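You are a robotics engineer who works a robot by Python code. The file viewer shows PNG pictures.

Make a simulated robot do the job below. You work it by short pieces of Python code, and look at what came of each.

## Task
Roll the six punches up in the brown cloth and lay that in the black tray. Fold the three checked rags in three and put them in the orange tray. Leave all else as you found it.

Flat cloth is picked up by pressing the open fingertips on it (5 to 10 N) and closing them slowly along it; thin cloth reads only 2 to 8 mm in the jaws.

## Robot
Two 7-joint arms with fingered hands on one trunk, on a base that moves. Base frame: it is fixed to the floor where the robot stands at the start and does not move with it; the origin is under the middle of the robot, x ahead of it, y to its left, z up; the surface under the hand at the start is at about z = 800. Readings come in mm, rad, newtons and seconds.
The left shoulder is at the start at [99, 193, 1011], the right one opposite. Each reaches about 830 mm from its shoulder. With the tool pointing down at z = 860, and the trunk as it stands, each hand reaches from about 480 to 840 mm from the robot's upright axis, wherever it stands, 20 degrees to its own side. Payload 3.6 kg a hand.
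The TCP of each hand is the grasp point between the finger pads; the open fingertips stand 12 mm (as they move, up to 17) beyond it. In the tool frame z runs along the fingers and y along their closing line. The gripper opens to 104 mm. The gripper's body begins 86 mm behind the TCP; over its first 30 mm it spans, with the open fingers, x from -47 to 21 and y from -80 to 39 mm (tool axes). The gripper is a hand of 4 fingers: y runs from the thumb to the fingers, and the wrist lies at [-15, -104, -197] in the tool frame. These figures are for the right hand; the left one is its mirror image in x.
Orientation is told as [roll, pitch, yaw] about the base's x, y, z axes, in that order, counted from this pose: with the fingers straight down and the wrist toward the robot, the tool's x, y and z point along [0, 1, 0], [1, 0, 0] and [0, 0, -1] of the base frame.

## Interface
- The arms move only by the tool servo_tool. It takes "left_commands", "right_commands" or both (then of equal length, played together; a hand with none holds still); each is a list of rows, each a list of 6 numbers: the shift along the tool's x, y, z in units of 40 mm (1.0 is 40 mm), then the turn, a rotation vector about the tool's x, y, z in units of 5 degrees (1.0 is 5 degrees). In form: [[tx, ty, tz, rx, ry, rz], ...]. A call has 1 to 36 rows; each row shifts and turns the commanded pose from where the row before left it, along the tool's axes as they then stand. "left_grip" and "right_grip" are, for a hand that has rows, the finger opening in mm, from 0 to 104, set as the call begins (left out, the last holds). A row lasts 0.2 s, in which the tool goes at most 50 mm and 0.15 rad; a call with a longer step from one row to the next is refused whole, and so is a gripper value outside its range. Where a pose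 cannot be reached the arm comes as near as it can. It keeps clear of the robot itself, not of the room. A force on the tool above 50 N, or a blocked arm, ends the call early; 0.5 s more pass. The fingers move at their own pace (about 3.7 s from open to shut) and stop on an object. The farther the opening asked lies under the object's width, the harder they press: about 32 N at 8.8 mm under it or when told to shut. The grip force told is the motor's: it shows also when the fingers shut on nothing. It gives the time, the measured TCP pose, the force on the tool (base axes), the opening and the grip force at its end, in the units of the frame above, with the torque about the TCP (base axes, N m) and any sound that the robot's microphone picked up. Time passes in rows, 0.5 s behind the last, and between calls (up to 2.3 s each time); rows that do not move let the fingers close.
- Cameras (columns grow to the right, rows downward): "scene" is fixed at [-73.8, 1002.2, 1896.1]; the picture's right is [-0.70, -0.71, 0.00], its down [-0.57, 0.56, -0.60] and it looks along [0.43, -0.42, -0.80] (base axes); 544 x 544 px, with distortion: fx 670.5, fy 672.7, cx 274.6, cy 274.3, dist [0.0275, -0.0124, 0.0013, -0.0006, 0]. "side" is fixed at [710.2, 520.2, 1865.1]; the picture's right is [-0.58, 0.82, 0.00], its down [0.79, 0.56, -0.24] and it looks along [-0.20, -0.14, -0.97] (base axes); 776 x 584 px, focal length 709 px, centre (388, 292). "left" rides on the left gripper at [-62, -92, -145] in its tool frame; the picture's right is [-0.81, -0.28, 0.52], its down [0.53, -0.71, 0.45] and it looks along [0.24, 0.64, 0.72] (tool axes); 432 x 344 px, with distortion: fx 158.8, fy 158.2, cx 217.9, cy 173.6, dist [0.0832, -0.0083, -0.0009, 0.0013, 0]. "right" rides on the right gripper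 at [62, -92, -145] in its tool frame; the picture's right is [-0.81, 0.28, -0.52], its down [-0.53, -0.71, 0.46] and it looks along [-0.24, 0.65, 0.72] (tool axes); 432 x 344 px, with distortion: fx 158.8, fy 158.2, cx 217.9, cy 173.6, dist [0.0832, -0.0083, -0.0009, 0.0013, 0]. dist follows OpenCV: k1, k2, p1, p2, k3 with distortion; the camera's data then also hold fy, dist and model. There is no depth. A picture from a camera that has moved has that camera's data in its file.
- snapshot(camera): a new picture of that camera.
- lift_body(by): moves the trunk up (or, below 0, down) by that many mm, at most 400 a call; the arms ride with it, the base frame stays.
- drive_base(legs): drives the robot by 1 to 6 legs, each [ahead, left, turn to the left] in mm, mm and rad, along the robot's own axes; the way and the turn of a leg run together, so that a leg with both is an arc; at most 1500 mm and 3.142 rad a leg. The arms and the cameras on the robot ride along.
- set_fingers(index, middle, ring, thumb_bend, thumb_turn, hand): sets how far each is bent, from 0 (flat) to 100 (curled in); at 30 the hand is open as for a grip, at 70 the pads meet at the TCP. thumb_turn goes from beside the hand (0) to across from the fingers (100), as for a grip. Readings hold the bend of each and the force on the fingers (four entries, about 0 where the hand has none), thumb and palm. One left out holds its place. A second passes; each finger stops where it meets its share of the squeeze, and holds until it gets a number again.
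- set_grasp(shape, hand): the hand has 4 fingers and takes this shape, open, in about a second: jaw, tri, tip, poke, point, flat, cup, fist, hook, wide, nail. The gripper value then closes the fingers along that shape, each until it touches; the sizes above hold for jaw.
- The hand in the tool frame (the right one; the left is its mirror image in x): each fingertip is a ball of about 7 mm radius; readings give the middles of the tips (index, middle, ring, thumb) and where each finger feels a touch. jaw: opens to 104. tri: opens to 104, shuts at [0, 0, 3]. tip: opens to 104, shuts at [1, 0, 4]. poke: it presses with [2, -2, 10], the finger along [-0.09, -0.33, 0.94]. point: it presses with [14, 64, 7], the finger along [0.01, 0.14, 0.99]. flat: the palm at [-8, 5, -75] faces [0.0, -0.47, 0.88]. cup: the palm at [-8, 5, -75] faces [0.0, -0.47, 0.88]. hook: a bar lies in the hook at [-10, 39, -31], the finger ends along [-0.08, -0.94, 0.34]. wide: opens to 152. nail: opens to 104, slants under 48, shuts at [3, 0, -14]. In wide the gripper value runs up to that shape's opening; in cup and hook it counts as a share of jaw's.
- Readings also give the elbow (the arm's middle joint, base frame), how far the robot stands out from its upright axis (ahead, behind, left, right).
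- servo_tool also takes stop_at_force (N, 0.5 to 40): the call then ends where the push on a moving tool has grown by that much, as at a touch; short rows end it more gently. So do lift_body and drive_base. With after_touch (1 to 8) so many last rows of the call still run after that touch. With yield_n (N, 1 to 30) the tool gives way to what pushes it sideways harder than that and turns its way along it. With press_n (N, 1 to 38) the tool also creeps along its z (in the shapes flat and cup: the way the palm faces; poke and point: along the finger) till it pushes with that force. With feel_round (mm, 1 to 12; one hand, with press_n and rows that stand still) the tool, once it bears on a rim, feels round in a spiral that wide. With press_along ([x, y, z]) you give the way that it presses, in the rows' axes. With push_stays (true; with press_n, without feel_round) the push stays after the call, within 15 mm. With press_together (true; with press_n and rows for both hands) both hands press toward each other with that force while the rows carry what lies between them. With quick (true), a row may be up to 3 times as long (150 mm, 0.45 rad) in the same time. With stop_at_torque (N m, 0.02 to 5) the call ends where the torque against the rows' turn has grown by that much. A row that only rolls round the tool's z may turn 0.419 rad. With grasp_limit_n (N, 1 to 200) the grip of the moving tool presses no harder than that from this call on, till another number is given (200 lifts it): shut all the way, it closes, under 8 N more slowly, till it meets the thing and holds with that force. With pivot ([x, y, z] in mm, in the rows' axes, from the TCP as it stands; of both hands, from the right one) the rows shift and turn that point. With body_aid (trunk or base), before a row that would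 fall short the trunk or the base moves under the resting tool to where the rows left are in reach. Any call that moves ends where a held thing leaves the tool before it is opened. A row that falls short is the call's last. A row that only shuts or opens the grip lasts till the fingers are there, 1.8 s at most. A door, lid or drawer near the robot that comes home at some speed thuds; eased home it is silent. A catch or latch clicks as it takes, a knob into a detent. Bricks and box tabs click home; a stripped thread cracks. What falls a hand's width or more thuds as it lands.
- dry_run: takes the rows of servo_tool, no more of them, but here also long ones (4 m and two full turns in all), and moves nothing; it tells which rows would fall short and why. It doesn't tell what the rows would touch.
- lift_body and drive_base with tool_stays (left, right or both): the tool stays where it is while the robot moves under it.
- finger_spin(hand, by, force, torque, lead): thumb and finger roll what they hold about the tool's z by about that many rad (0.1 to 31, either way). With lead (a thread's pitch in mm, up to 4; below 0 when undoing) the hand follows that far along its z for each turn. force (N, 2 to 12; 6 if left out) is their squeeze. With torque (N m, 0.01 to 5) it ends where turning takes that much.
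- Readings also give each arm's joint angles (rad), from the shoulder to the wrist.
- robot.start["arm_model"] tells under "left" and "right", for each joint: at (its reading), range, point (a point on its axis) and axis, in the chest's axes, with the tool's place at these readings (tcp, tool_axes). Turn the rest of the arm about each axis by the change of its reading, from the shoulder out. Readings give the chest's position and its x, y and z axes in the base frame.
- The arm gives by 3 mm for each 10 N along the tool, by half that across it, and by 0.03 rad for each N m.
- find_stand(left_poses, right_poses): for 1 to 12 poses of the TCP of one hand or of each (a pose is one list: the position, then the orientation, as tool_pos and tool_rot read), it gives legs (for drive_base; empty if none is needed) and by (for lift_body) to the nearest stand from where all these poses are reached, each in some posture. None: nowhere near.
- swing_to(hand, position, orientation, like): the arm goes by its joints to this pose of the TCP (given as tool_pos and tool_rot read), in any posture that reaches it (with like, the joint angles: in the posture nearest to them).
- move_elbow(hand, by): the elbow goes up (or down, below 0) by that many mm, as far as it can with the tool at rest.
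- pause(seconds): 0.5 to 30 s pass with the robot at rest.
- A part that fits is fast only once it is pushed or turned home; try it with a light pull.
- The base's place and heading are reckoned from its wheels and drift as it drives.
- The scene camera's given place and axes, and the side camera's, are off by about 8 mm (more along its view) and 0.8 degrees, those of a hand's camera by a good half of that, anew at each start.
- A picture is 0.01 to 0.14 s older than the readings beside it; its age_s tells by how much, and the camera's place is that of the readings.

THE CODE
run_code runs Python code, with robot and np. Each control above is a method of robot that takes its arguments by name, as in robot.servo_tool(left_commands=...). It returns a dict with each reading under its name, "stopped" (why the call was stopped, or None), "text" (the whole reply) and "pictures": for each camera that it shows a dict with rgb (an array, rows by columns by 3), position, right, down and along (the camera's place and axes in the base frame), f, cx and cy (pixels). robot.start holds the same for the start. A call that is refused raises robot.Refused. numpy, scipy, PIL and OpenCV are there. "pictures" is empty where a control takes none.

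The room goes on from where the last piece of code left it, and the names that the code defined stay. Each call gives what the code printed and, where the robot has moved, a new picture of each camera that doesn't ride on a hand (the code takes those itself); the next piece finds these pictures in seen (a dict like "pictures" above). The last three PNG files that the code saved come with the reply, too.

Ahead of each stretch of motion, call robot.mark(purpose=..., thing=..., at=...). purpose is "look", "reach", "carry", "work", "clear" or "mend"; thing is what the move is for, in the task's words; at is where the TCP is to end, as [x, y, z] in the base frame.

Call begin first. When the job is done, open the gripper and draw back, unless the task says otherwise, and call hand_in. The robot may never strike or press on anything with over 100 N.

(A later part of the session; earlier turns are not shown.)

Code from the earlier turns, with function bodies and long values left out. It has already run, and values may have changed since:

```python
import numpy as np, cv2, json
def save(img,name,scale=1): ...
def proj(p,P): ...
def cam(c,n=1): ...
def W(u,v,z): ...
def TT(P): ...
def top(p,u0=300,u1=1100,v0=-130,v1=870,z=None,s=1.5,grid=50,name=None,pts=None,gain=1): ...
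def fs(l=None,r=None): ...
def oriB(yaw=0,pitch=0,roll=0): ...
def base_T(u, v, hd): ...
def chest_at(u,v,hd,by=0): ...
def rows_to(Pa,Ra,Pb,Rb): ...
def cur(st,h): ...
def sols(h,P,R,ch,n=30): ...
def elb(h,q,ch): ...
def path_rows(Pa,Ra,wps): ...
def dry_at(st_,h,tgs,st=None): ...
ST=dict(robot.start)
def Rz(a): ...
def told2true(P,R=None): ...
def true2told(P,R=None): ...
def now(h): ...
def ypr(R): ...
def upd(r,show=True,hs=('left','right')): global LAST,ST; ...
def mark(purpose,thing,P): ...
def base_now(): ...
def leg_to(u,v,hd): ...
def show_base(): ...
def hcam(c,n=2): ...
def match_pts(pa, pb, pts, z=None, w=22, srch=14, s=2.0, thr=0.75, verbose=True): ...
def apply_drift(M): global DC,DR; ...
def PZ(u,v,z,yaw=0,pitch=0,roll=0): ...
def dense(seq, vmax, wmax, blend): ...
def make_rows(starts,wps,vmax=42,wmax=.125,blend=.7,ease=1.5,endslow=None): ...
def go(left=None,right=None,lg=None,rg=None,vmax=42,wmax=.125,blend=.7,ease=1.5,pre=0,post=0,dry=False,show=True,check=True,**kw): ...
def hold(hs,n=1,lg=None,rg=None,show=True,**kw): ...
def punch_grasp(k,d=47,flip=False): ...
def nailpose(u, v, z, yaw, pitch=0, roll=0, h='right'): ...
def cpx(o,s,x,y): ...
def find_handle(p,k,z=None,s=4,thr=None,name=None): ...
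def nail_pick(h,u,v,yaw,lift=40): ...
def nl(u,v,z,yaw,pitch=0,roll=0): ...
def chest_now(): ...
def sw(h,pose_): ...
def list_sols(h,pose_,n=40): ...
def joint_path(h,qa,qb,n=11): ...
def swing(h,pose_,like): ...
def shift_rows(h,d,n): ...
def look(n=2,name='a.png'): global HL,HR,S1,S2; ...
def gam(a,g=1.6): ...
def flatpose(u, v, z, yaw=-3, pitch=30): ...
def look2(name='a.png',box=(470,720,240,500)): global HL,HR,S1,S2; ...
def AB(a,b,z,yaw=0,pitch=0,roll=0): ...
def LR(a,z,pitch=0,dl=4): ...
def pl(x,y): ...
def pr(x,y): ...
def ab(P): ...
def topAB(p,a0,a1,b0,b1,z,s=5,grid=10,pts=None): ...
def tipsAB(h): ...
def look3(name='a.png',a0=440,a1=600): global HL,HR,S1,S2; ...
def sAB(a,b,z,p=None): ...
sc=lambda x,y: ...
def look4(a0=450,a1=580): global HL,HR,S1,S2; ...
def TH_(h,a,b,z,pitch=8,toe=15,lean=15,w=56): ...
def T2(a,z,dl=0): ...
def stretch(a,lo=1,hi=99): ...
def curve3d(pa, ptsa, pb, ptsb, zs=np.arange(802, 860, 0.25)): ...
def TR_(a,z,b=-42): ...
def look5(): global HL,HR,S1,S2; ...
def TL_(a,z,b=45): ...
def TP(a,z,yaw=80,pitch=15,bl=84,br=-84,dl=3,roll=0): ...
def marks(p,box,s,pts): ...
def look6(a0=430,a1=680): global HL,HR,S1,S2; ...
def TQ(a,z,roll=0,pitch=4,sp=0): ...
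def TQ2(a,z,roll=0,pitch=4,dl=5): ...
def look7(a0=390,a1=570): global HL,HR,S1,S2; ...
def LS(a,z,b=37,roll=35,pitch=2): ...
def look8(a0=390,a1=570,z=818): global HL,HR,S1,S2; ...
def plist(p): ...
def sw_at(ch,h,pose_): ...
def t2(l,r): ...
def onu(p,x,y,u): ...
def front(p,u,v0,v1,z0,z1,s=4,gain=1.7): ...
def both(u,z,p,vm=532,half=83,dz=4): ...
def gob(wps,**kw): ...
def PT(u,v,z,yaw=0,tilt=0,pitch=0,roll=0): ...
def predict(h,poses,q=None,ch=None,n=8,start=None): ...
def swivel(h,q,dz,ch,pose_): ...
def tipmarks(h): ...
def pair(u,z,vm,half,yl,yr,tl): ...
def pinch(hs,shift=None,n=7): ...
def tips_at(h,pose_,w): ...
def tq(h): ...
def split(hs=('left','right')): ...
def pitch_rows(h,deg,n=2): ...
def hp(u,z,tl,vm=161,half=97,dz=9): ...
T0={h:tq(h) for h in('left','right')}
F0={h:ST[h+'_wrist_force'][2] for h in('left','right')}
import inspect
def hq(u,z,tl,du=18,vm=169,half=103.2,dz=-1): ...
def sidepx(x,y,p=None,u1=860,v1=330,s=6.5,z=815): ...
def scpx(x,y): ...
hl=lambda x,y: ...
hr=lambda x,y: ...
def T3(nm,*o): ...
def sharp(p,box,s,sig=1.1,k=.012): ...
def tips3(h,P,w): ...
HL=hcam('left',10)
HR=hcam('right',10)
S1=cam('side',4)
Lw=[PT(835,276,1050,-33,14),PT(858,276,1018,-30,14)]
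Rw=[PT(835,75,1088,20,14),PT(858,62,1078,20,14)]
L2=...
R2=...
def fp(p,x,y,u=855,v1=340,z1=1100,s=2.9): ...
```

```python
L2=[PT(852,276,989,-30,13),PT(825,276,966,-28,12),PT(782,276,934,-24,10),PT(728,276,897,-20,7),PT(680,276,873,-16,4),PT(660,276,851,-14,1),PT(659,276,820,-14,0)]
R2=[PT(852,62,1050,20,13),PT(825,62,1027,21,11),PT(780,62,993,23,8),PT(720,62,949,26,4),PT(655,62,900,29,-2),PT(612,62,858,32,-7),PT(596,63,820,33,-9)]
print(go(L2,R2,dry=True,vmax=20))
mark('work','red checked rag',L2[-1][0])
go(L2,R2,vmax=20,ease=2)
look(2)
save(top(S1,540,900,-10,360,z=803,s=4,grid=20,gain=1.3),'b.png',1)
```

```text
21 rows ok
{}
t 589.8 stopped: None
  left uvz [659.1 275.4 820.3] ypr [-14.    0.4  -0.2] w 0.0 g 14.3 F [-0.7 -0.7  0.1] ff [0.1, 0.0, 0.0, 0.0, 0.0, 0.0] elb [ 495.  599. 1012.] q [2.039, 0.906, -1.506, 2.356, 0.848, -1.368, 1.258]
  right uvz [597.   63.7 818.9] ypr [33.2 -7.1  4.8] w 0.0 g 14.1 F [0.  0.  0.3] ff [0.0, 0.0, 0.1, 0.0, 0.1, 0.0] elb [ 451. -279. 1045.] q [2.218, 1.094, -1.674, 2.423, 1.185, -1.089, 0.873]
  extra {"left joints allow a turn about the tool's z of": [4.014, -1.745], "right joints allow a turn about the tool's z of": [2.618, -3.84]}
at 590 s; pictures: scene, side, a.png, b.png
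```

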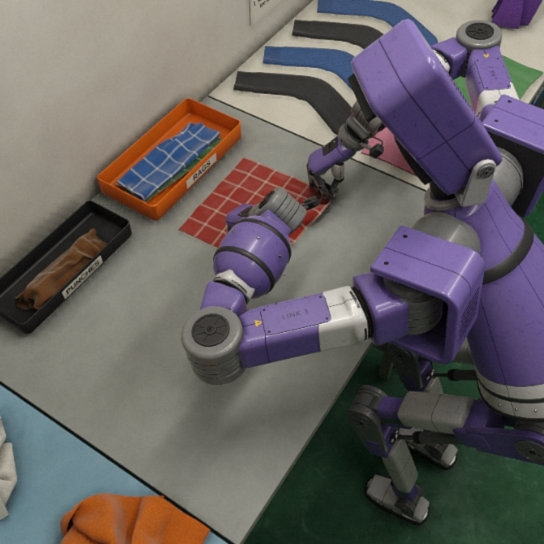

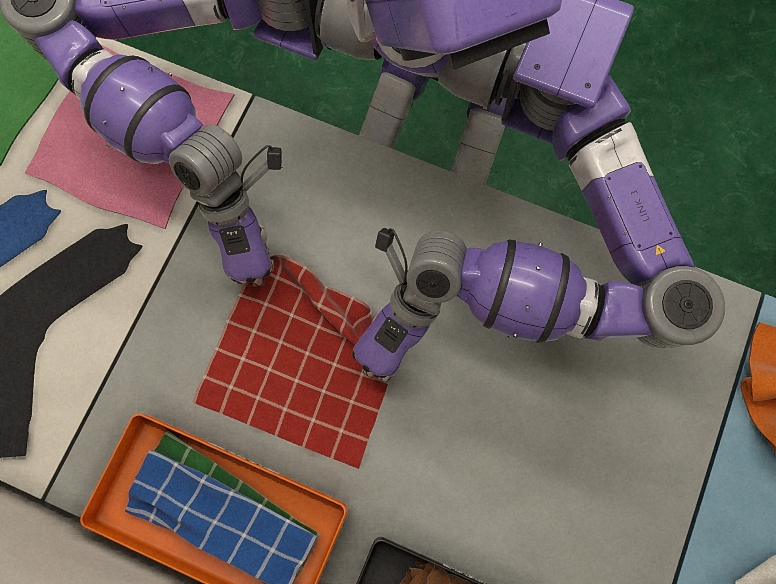

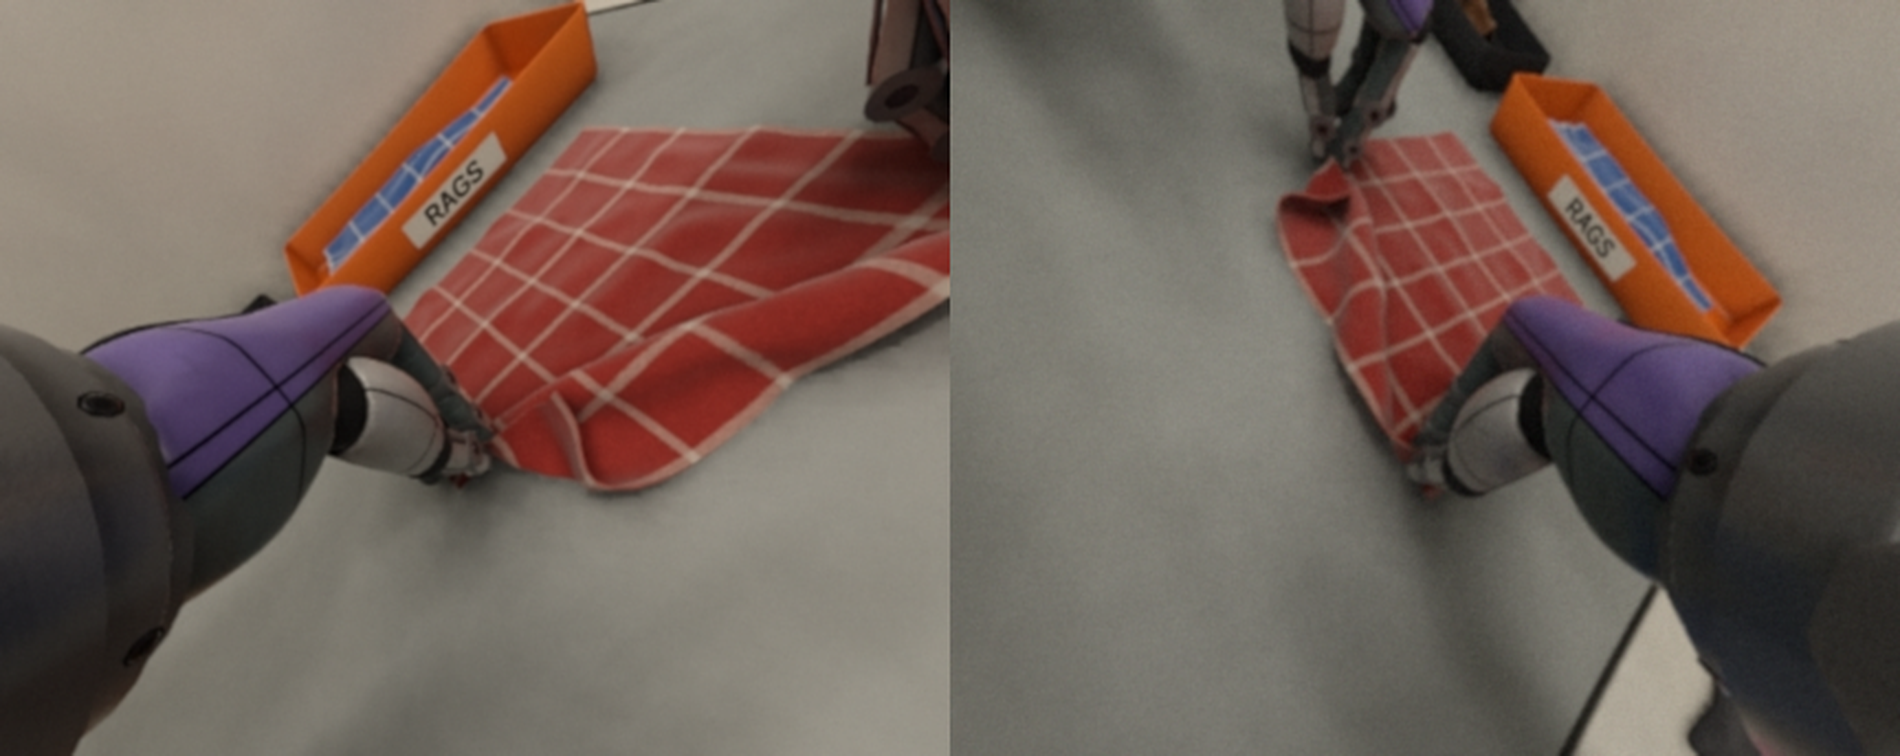

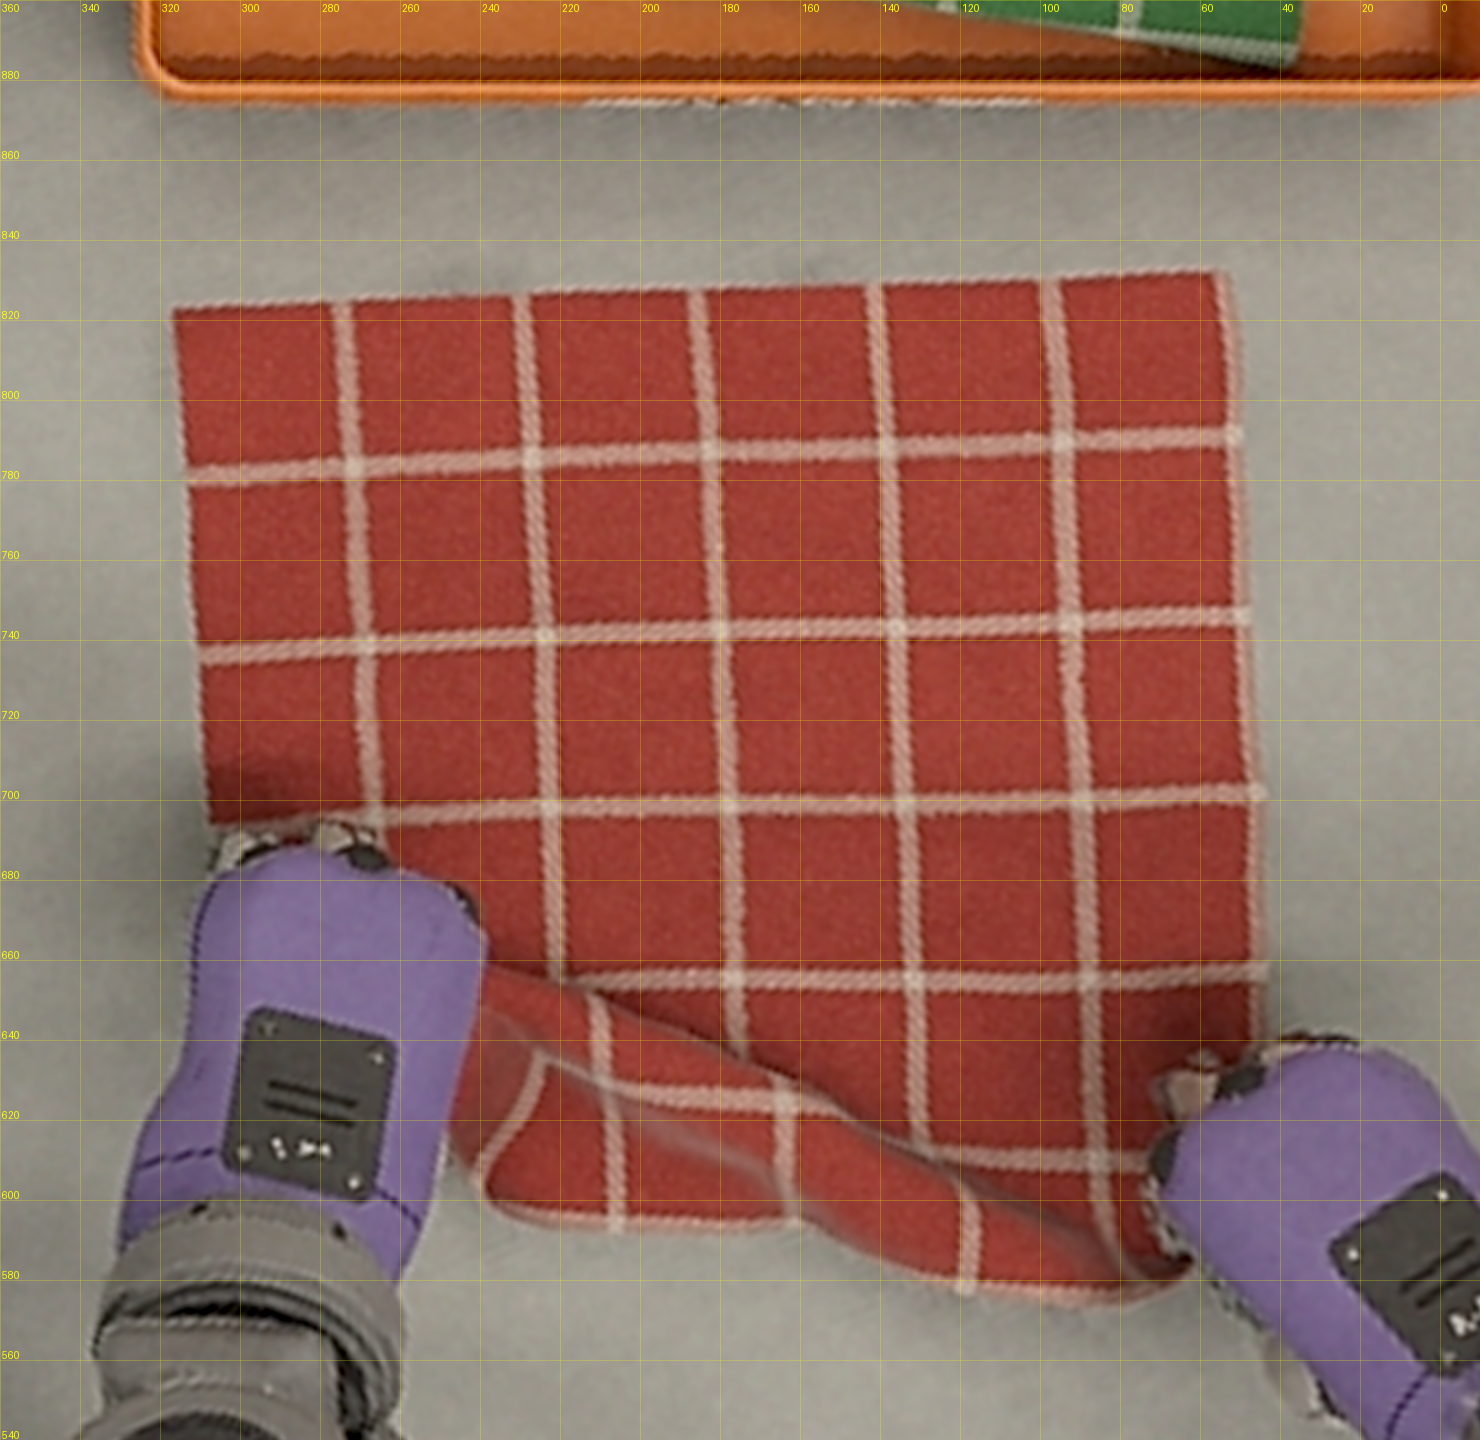

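```python
Lw=[PT(658,277,826,-13,0),PT(664,280,862,-10,0)]
Rw=[PT(594,63,826,32,-8),PT(612,64,862,26,-6)]
mark('clear','red checked rag',Lw[-1][0])
go(Lw,Rw,lg=32,rg=32,vmax=14,ease=1.5,pre=3)
look(2)
save(top(S1,540,900,-10,360,z=803,s=4,grid=20,gain=1.3),'b.png',1)
```

```text
t 592.5 stopped: None
  left uvz [664.4 280.4 862.1] ypr [-10.   -0.3  -0.1] w 33.2 g 0.2 F [-0.7 -0.5 -0.1] ff [0.1, 0.1, 0.0, 0.1, 0.1, 0.1] elb [ 502.  594. 1033.] q [2.119, 0.887, -1.429, 2.337, 0.984, -1.47, 1.279]
  right uvz [611.7  63.6 862.4] ypr [26.4 -5.8  2.7] w 32.1 g 0.0 F [-0.2 -0.1 -0.1] ff [0.0, 0.0, 0.0, 0.1, 0.0, 0.0] elb [ 460. -271. 1068.] q [2.33, 1.054, -1.627, 2.423, 1.241, -1.206, 1.004]
  extra {"left joints allow a turn about the tool's z of": [4.014, -1.745], "right joints allow a turn about the tool's z of": [2.618, -3.84]}
at 592 s; pictures: scene, side, a.png, b.png
```

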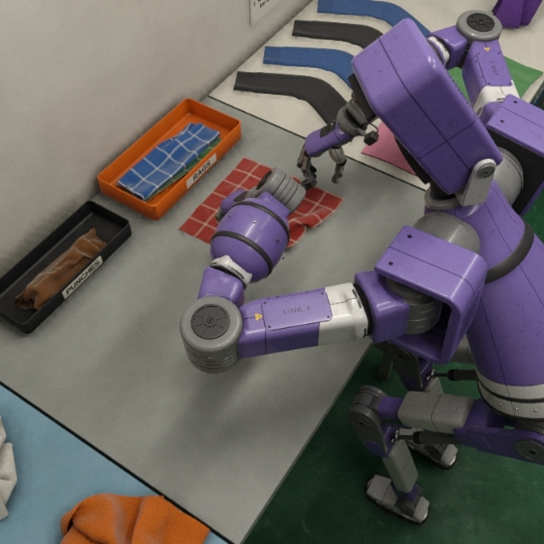

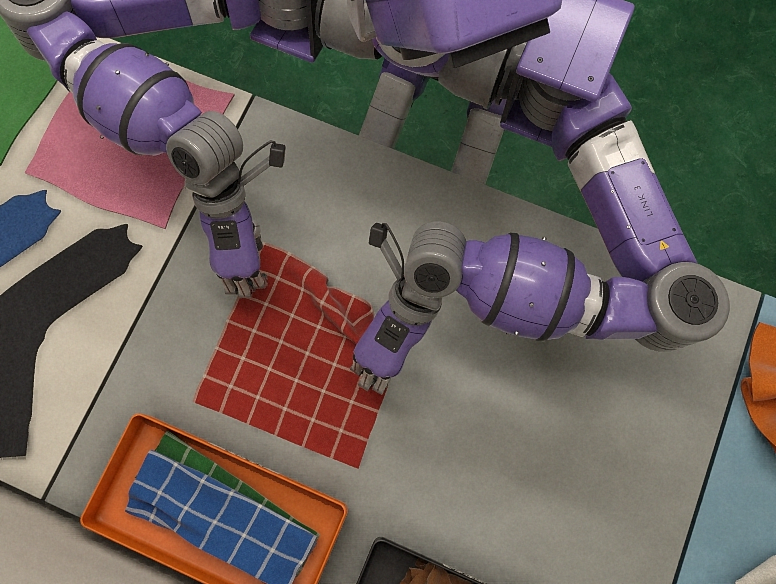

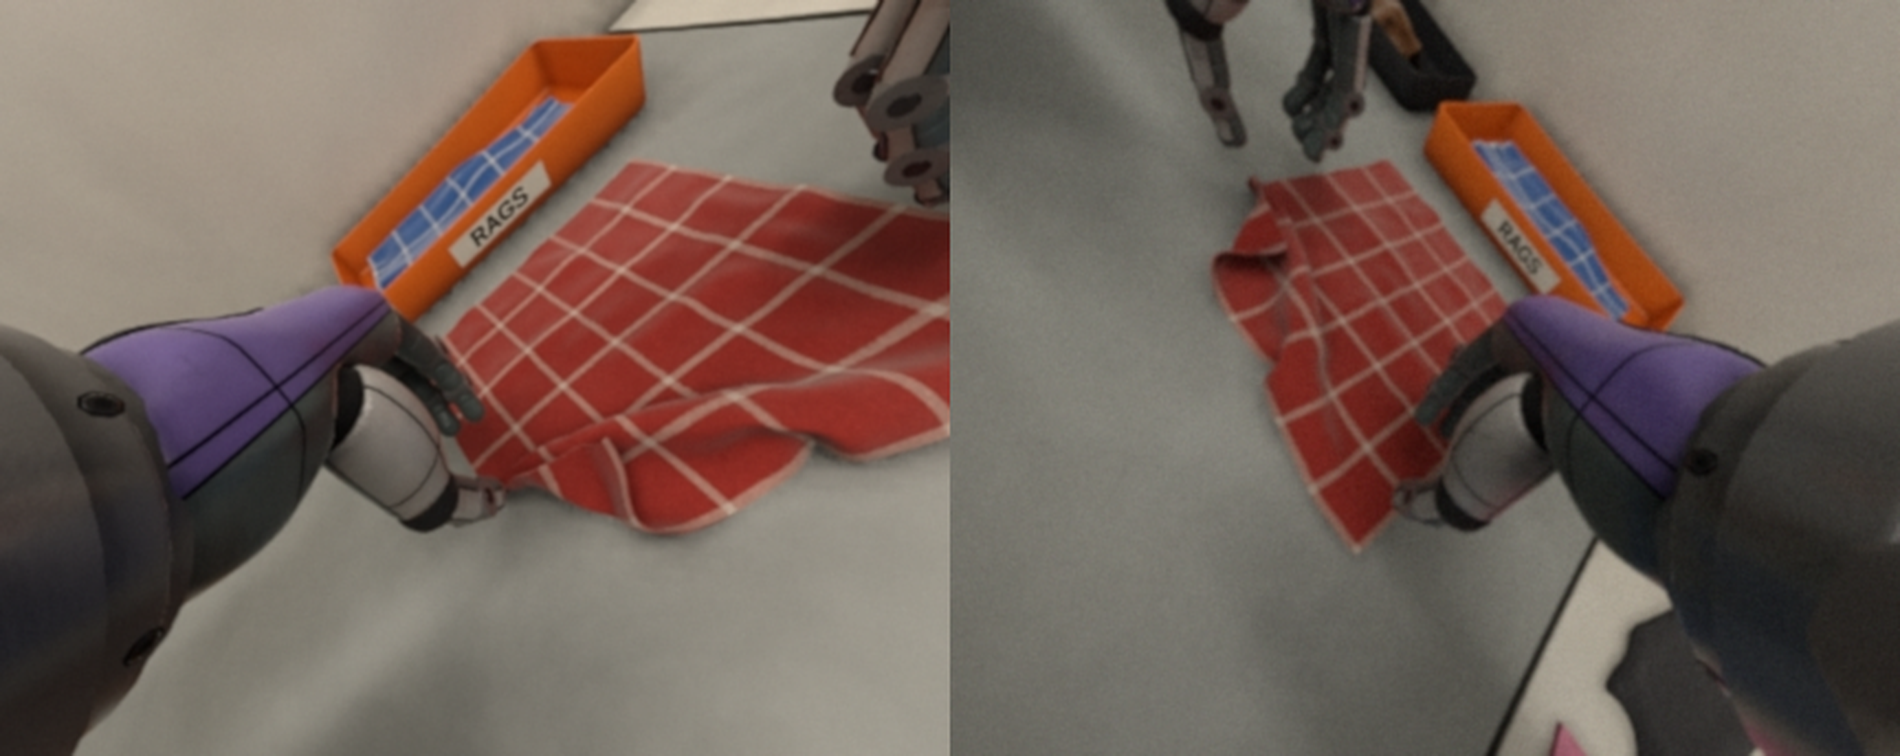

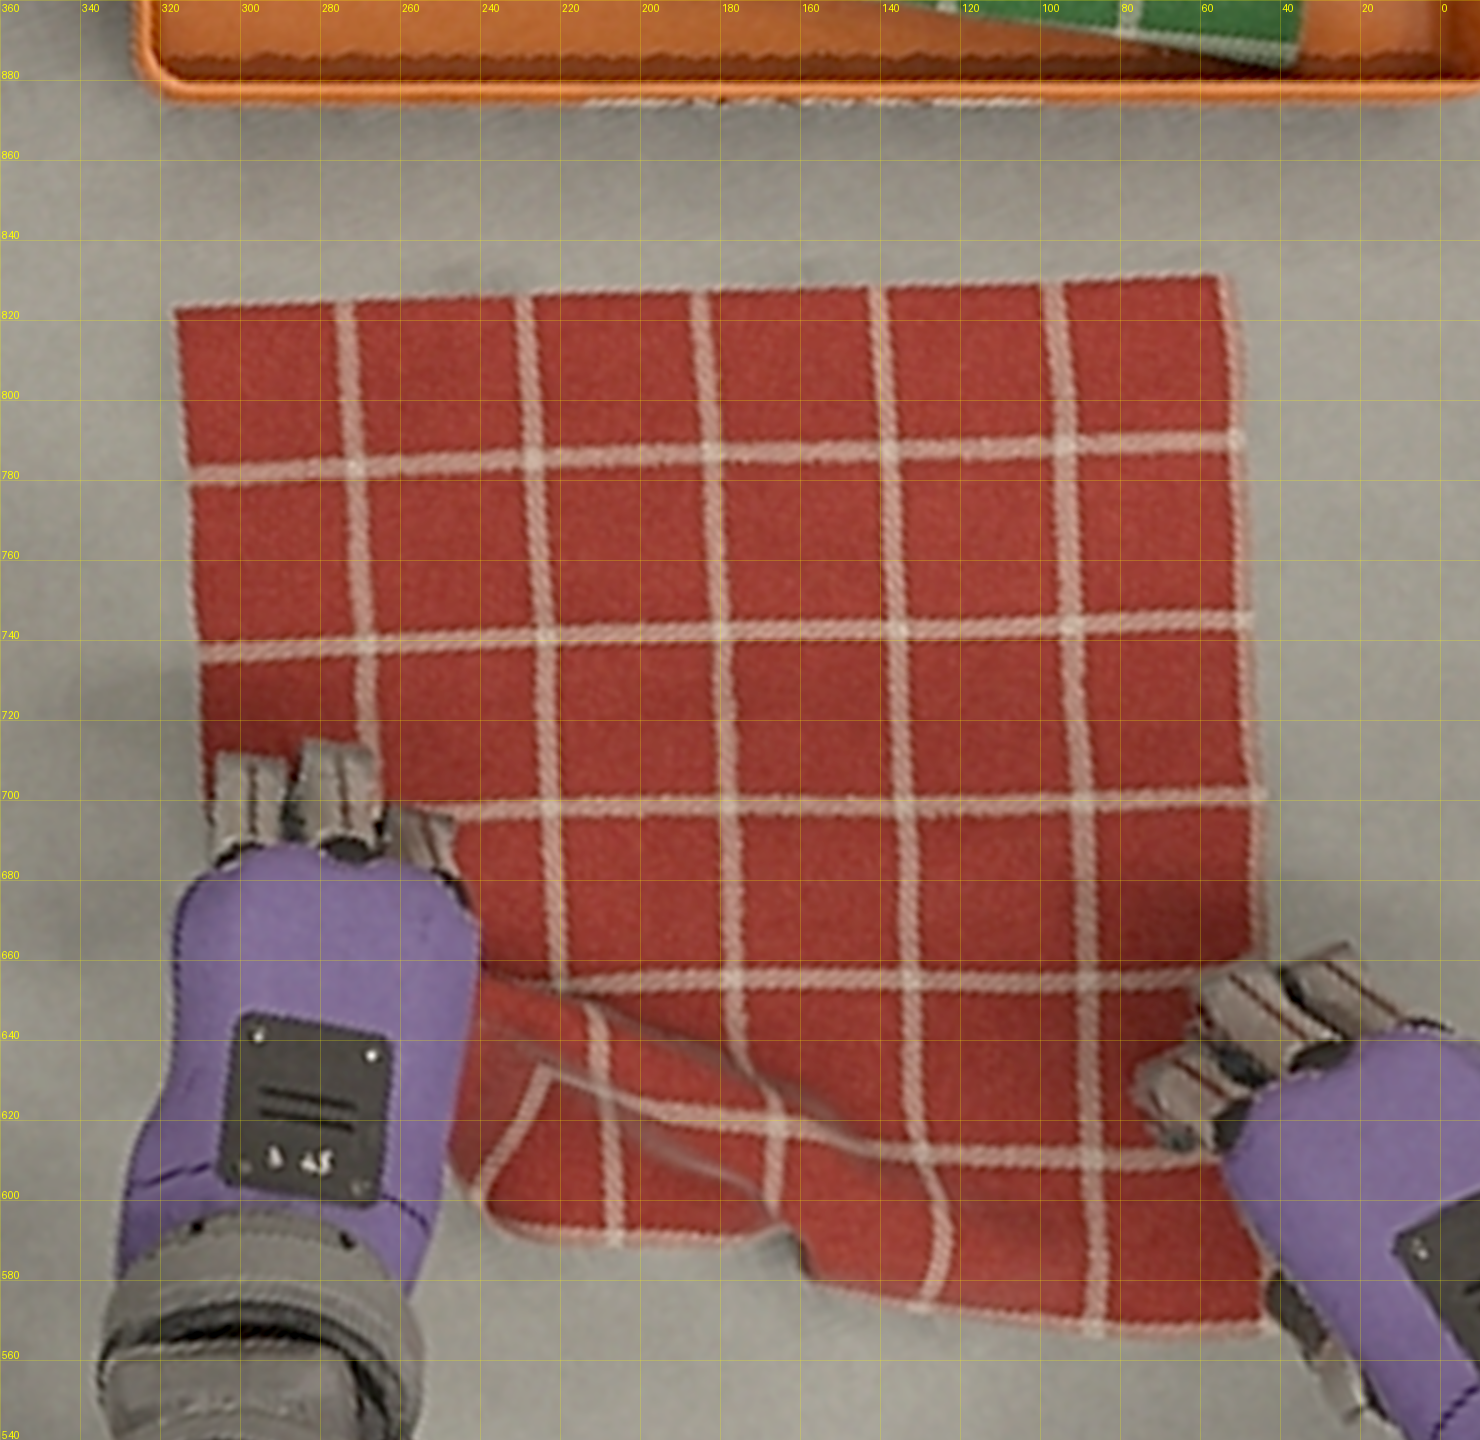

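```python
P_=[(739,269,802),(741,224,802),(742,180,802),(743,136,802),(744,92,802),(698,178,802),(698,134,802)]
ML=match_pts(HL,S1,P_,w=18,srch=10);MR=match_pts(HR,S1,P_,w=18,srch=10)
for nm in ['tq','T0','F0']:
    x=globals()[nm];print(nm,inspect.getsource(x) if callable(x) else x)
```

```text
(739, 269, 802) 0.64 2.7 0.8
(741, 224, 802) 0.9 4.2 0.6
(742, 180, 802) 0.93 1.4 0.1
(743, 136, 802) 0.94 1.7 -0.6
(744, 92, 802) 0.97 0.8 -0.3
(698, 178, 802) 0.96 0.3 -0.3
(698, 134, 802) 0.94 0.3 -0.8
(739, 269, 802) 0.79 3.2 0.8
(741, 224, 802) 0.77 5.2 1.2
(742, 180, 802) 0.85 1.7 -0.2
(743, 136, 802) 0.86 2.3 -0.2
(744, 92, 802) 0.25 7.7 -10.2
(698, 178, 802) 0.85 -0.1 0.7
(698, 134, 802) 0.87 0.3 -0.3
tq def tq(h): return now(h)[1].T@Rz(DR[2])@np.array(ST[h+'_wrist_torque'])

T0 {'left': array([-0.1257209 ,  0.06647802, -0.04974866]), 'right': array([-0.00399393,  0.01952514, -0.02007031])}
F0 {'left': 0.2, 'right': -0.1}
at 592 s; pictures: none, as the robot has not moved
```

```python
PL=PZ(737,288,818,2,0.4);PR=PZ(744.5,71,818,2,0.4)
mark('reach','red checked rag',PL[0])
go([PZ(728,287,852,1,0.4),PL],[PZ(730,70,852,4,0.4),PR],lg=36,rg=36,vmax=34,post=1)
for h in('left','right'): T0[h]=tq(h);F0[h]=ST[h+'_wrist_force'][2]
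hold(['left','right'],5,press_n=8)
split()
```

```text
t 594.5 stopped: None
  left uvz [736.9 287.1 818.2] ypr [2.  0.2 0.1] w 36.8 g 0.1 F [-0.7 -0.3  0.1] ff [0.1, 0.0, 0.1, 0.0, 0.0, 0.1] elb [ 525.  567. 1012.] q [2.058, 0.771, -1.504, 2.07, 0.836, -1.443, 1.363]
  right uvz [745.  71. 818.] ypr [2.1 0.5 0.4] w 35.7 g 0.1 F [-0.6 -0.2 -0.1] ff [0.1, 0.0, 0.0, 0.0, 0.0, 0.0] elb [ 524. -213. 1048.] q [2.231, 0.777, -1.712, 2.04, 0.901, -1.265, 1.365]
  extra {"left joints allow a turn about the tool's z of": [3.84, -1.92], "right joints allow a turn about the tool's z of": [2.094, -3.665]}
t 596.0 stopped: None
  left uvz [737.1 287.1 812.8] ypr [2.  0.4 0. ] w 34.4 g 0.1 F [-1.1  0.5 10.5] ff [0.0, 0.0, 0.1, 0.1, 0.1, 0.1] elb [ 525.  567. 1008.] q [2.042, 0.77, -1.508, 2.065, 0.82, -1.435, 1.365]
  right uvz [744.9  71.2 812.9] ypr [2.1 0.6 0.5] w 36.5 g 0.0 F [-0.7 -1.   9. ] ff [0.0, 0.1, 0.1, 0.1, 0.0, 0.0] elb [ 525. -212. 1044.] q [2.215, 0.777, -1.712, 2.035, 0.885, -1.258, 1.368]
  extra {'left_mean force': [-0.81, 0.04, 5.74], 'right_mean force': [-0.57, -0.77, 5.64], "left joints allow a turn about the tool's z of": [3.84, -1.92], "right joints allow a turn about the tool's z of": [2.094, -3.665]}
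left F 10.4 centre of load (tool x,y) 2.6 -15.2 tips [[-5.7, 25.3, 4.6], [11.5, 25.1, 4.6], [27.9, 24.3, 0.6], [1.6, -26.2, 2.9]] [0.0, 0.0, 0.1, 0.1, 0.1, 0.1]
right F 9.1 centre of load (tool x,y) -2.1 -19.7 tips [[6.2, 24.4, 4.6], [-10.5, 25.4, 4.0], [-27.2, 26.0, 0.6], [-0.1, -25.8, 2.6]] [0.0, 0.1, 0.1, 0.1, 0.0, 0.0]
at 596 s; pictures: scene, side
```

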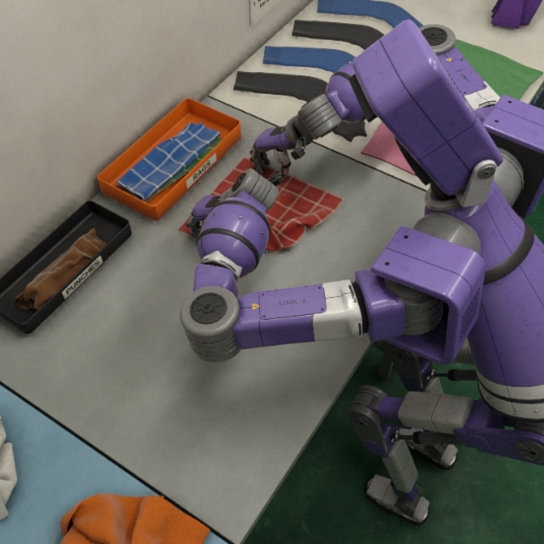

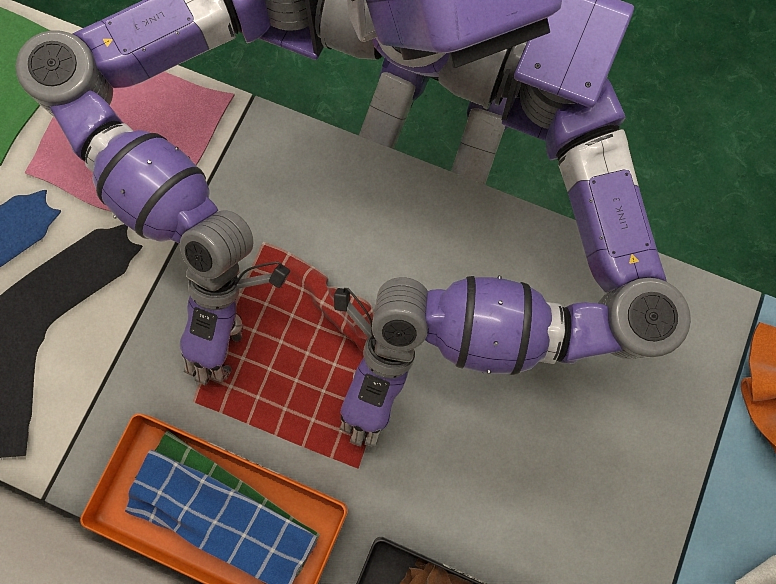

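```python
mark('work','red checked rag',now('left')[0])
r=upd(robot.servo_tool(left_commands=pitch_rows('left',-0.08,2)+[[0.]*6]*8,right_commands=pitch_rows('right',-0.18,2)+[[0.]*6]*8,left_grip=0,right_grip=0,press_n=8,grasp_limit_n=14))
look(3)
save(np.hstack([sharp(HL,(150,130,290,250),6.5),sharp(HR,(142,130,282,250),6.5)]),'b.png',1)
save(top(S1,540,900,-10,360,z=803,s=4,grid=20,gain=1.3),'c.png',1)
```

```text
t 598.4 stopped: None
  left uvz [737.  287.1 812.6] ypr [1.9 0.5 0. ] w 0.0 g 13.7 F [-1.7 -0.2  6.6] ff [0.1, 0.0, 0.0, 0.0, 0.0, 0.0] elb [ 524.  568. 1008.] q [2.04, 0.771, -1.506, 2.066, 0.817, -1.435, 1.365]
  right uvz [744.5  71.7 812.4] ypr [2.2 0.5 0.4] w 0.0 g 13.7 F [-1.9 -0.2  6. ] ff [0.1, 0.0, 0.0, 0.1, 0.0, 0.1] elb [ 525. -212. 1044.] q [2.215, 0.775, -1.712, 2.037, 0.885, -1.258, 1.368]
  extra {'left_mean force': [-1.11, -0.66, 7.51], 'right_mean force': [-2.01, -0.66, 7.51], "left joints allow a turn about the tool's z of": [3.84, -1.92], "right joints allow a turn about the tool's z of": [2.094, -3.665]}
at 599 s; pictures: scene, side, a.png, b.png, c.png
```

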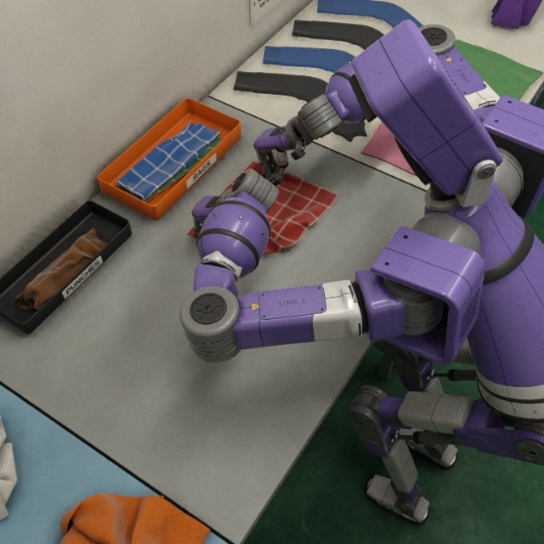

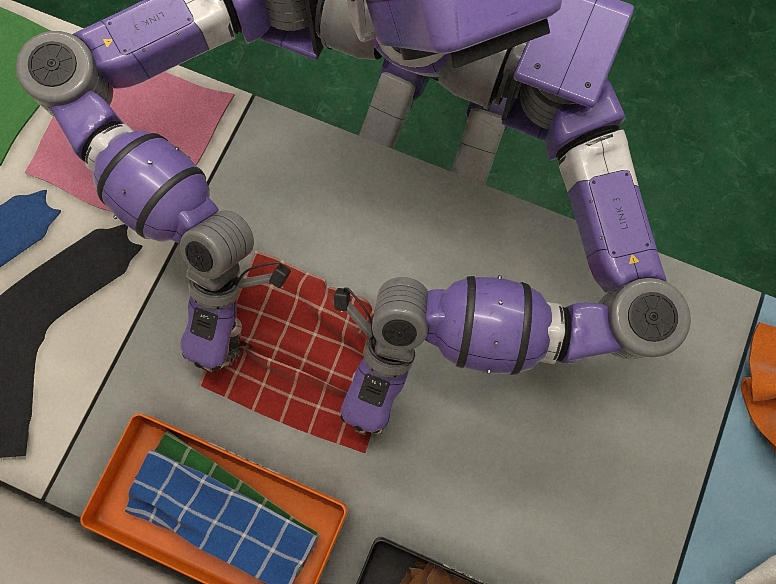

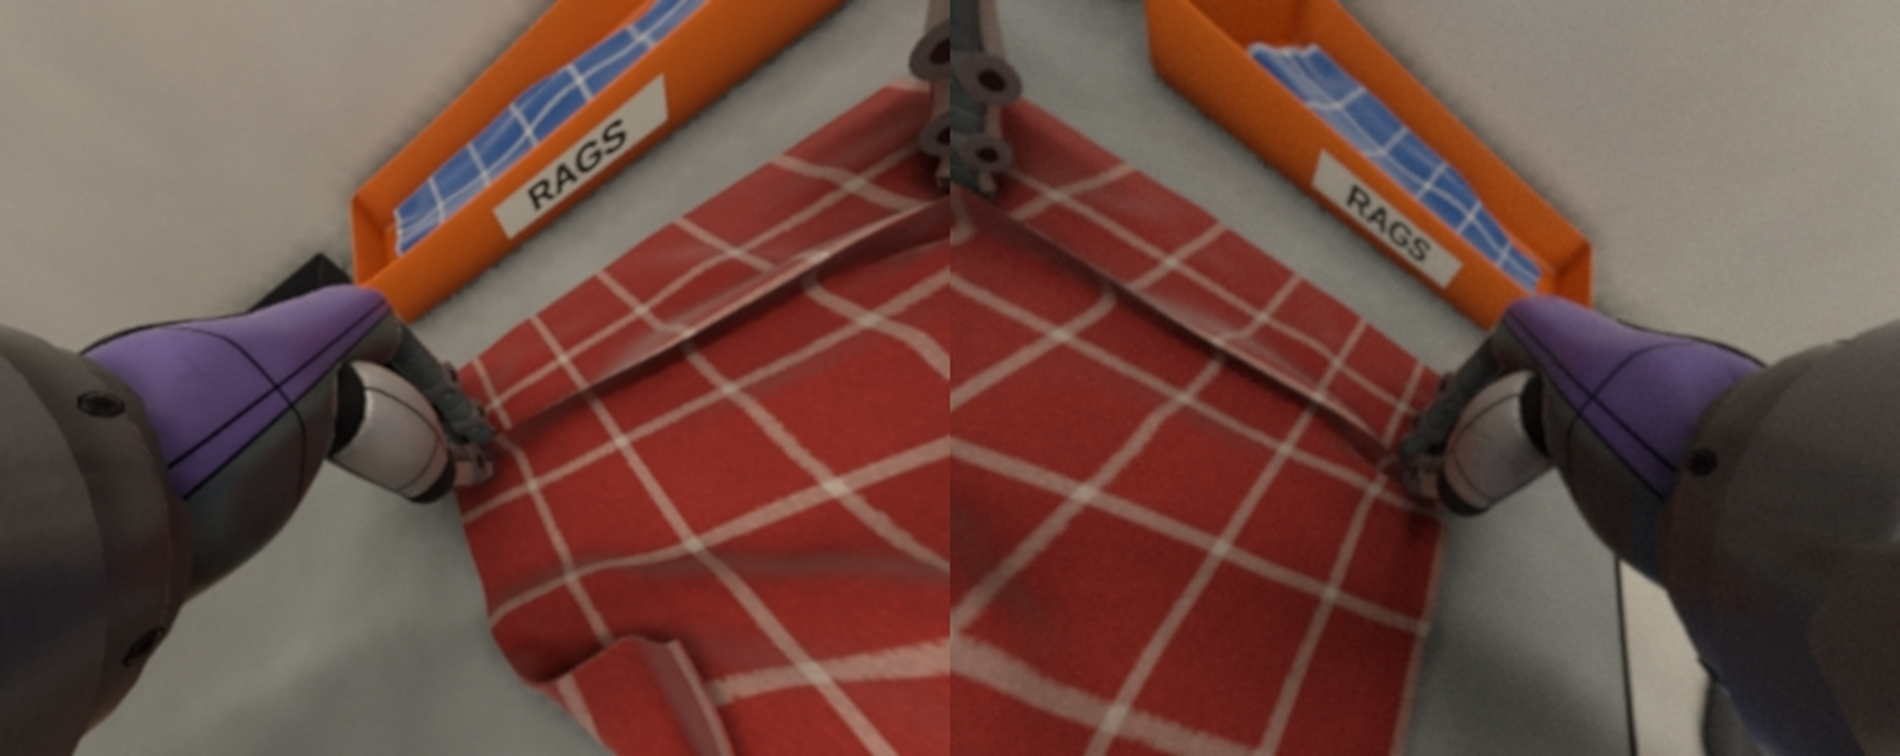

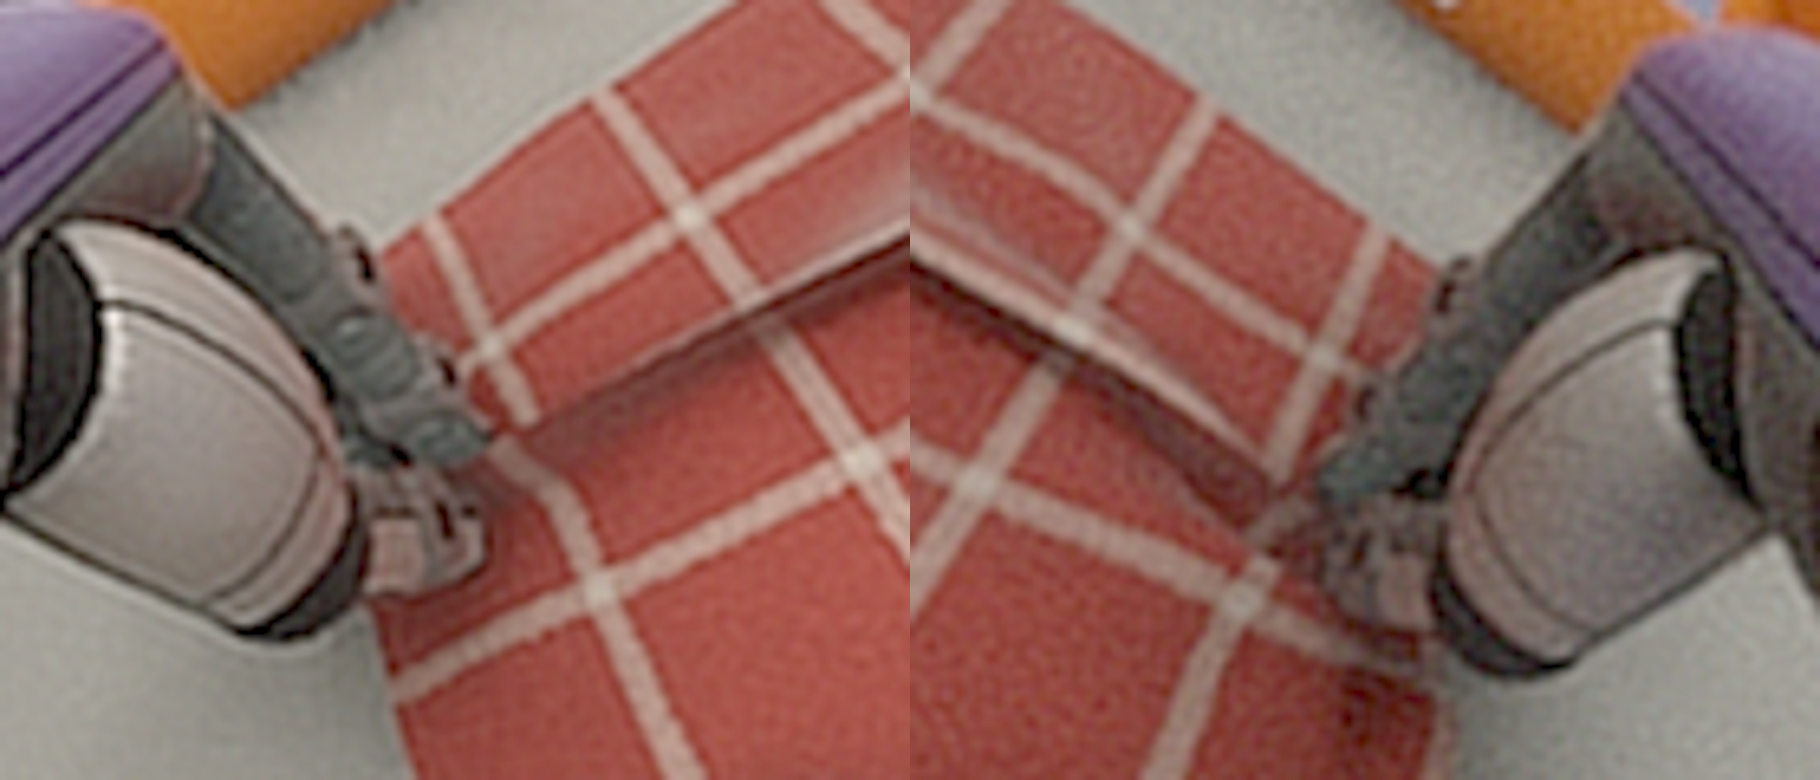

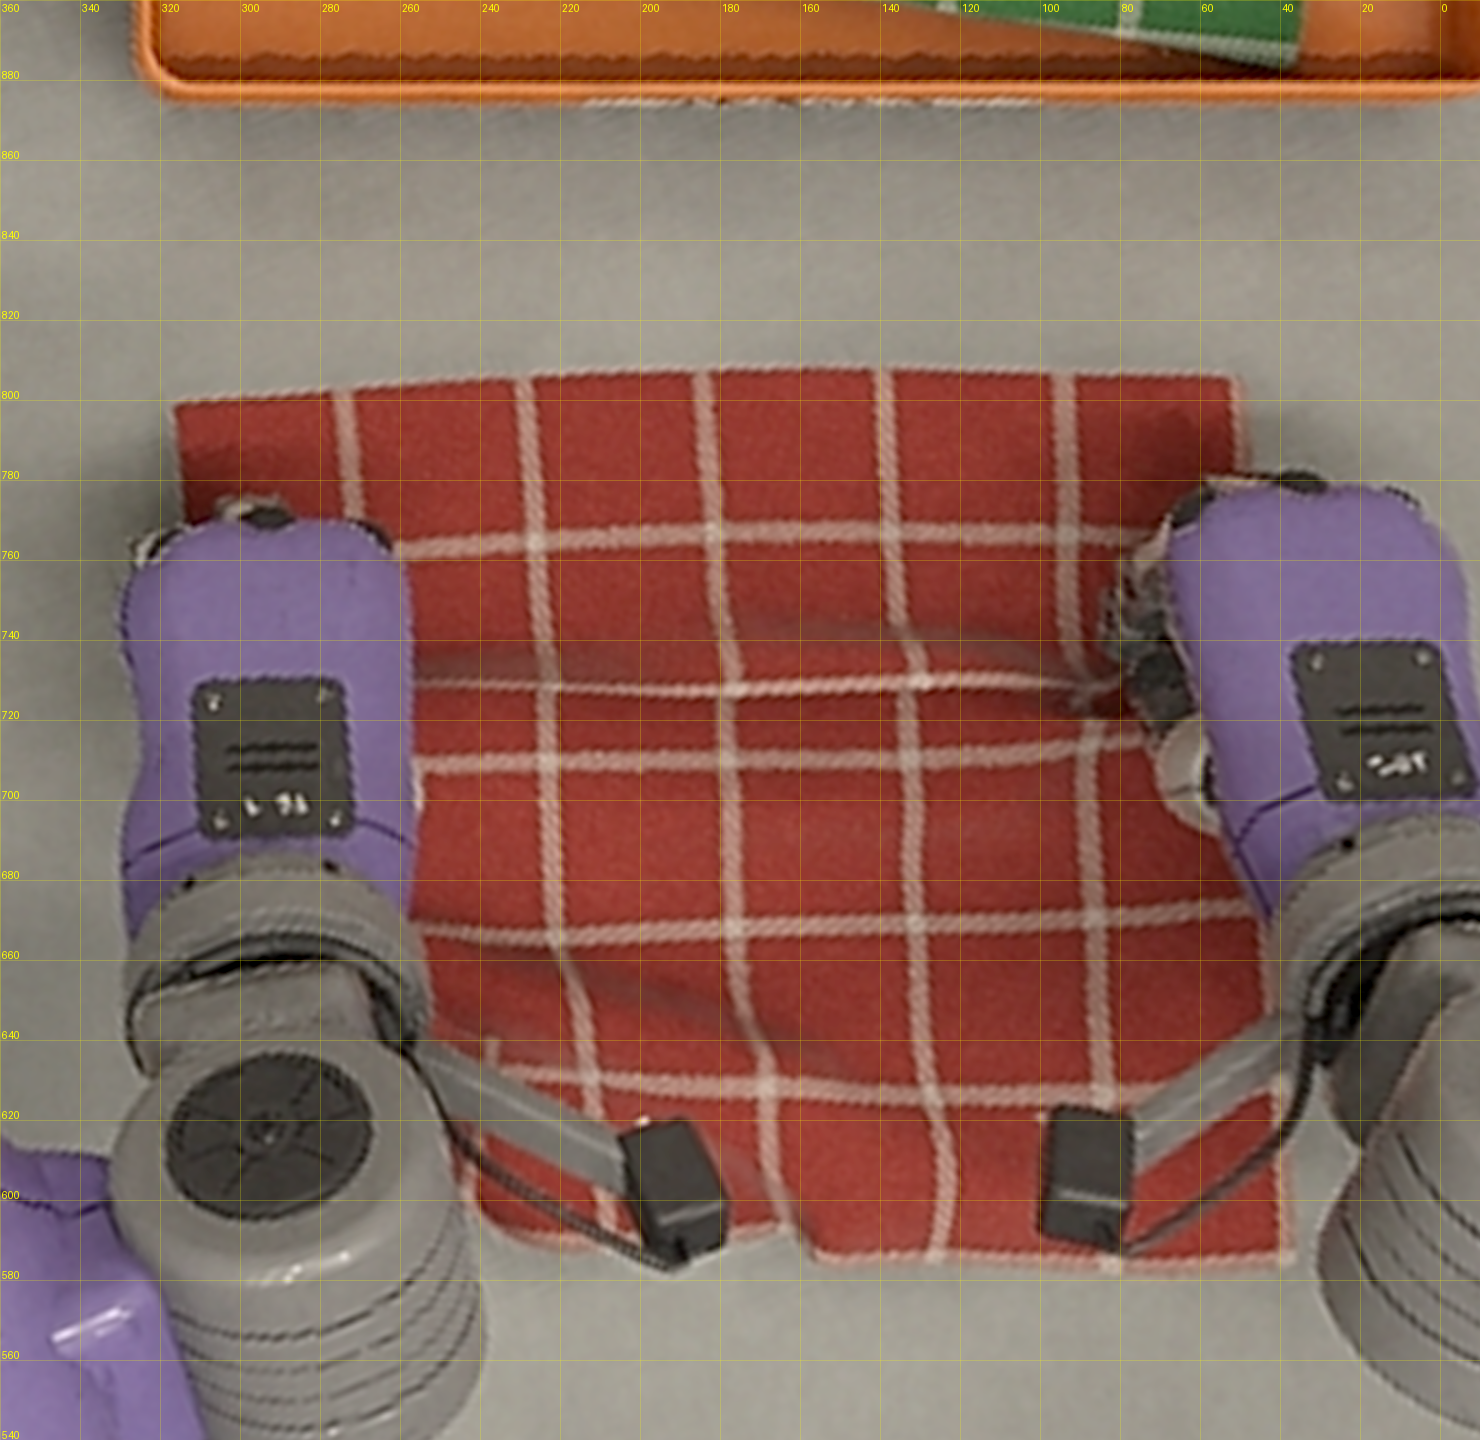

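```python
def hr_(u,z,tl,du=0,vm=168,half=107.6,dz=0): return hq(u,z,tl,du,vm,half,dz)
wp=[(PZ(737,287,835,2,0.4),PZ(744.5,71.7,835,2,0.4)),hr_(742,900,4,-5,178),hr_(770,990,12,-2,174),hr_(815,1050,18,2,170)]
mark('carry','red checked rag',wp[-1][0][0])
gob(wp,vmax=22,ease=2.5,post=1)
look(2)
```

```text
t 602.1 stopped: None
  left uvz [ 816.   277.7 1045.4] ypr [-0.3 17.7  0.2] w 0.0 g 13.8 F [-1.1 -0.1 -0.4] ff [0.1, 0.0, 0.0, 0.1, 0.0, 0.1] elb [ 540.  539. 1102.] q [2.386, 0.654, -1.304, 1.826, 0.946, -1.501, 1.105]
  right uvz [ 814.2   62.8 1046.3] ypr [-0.3 17.8 -0.1] w 0.0 g 14.1 F [-1.1 -0.2 -0.7] ff [0.0, 0.0, 0.1, 0.0, 0.0, 0.0] elb [ 520. -198. 1132.] q [2.539, 0.717, -1.497, 1.843, 1.033, -1.388, 1.162]
  extra {"left joints allow a turn about the tool's z of": [2.443, -2.269], "right joints allow a turn about the tool's z of": [2.269, -2.443]}
at 604 s; pictures: scene, side, a.png
```

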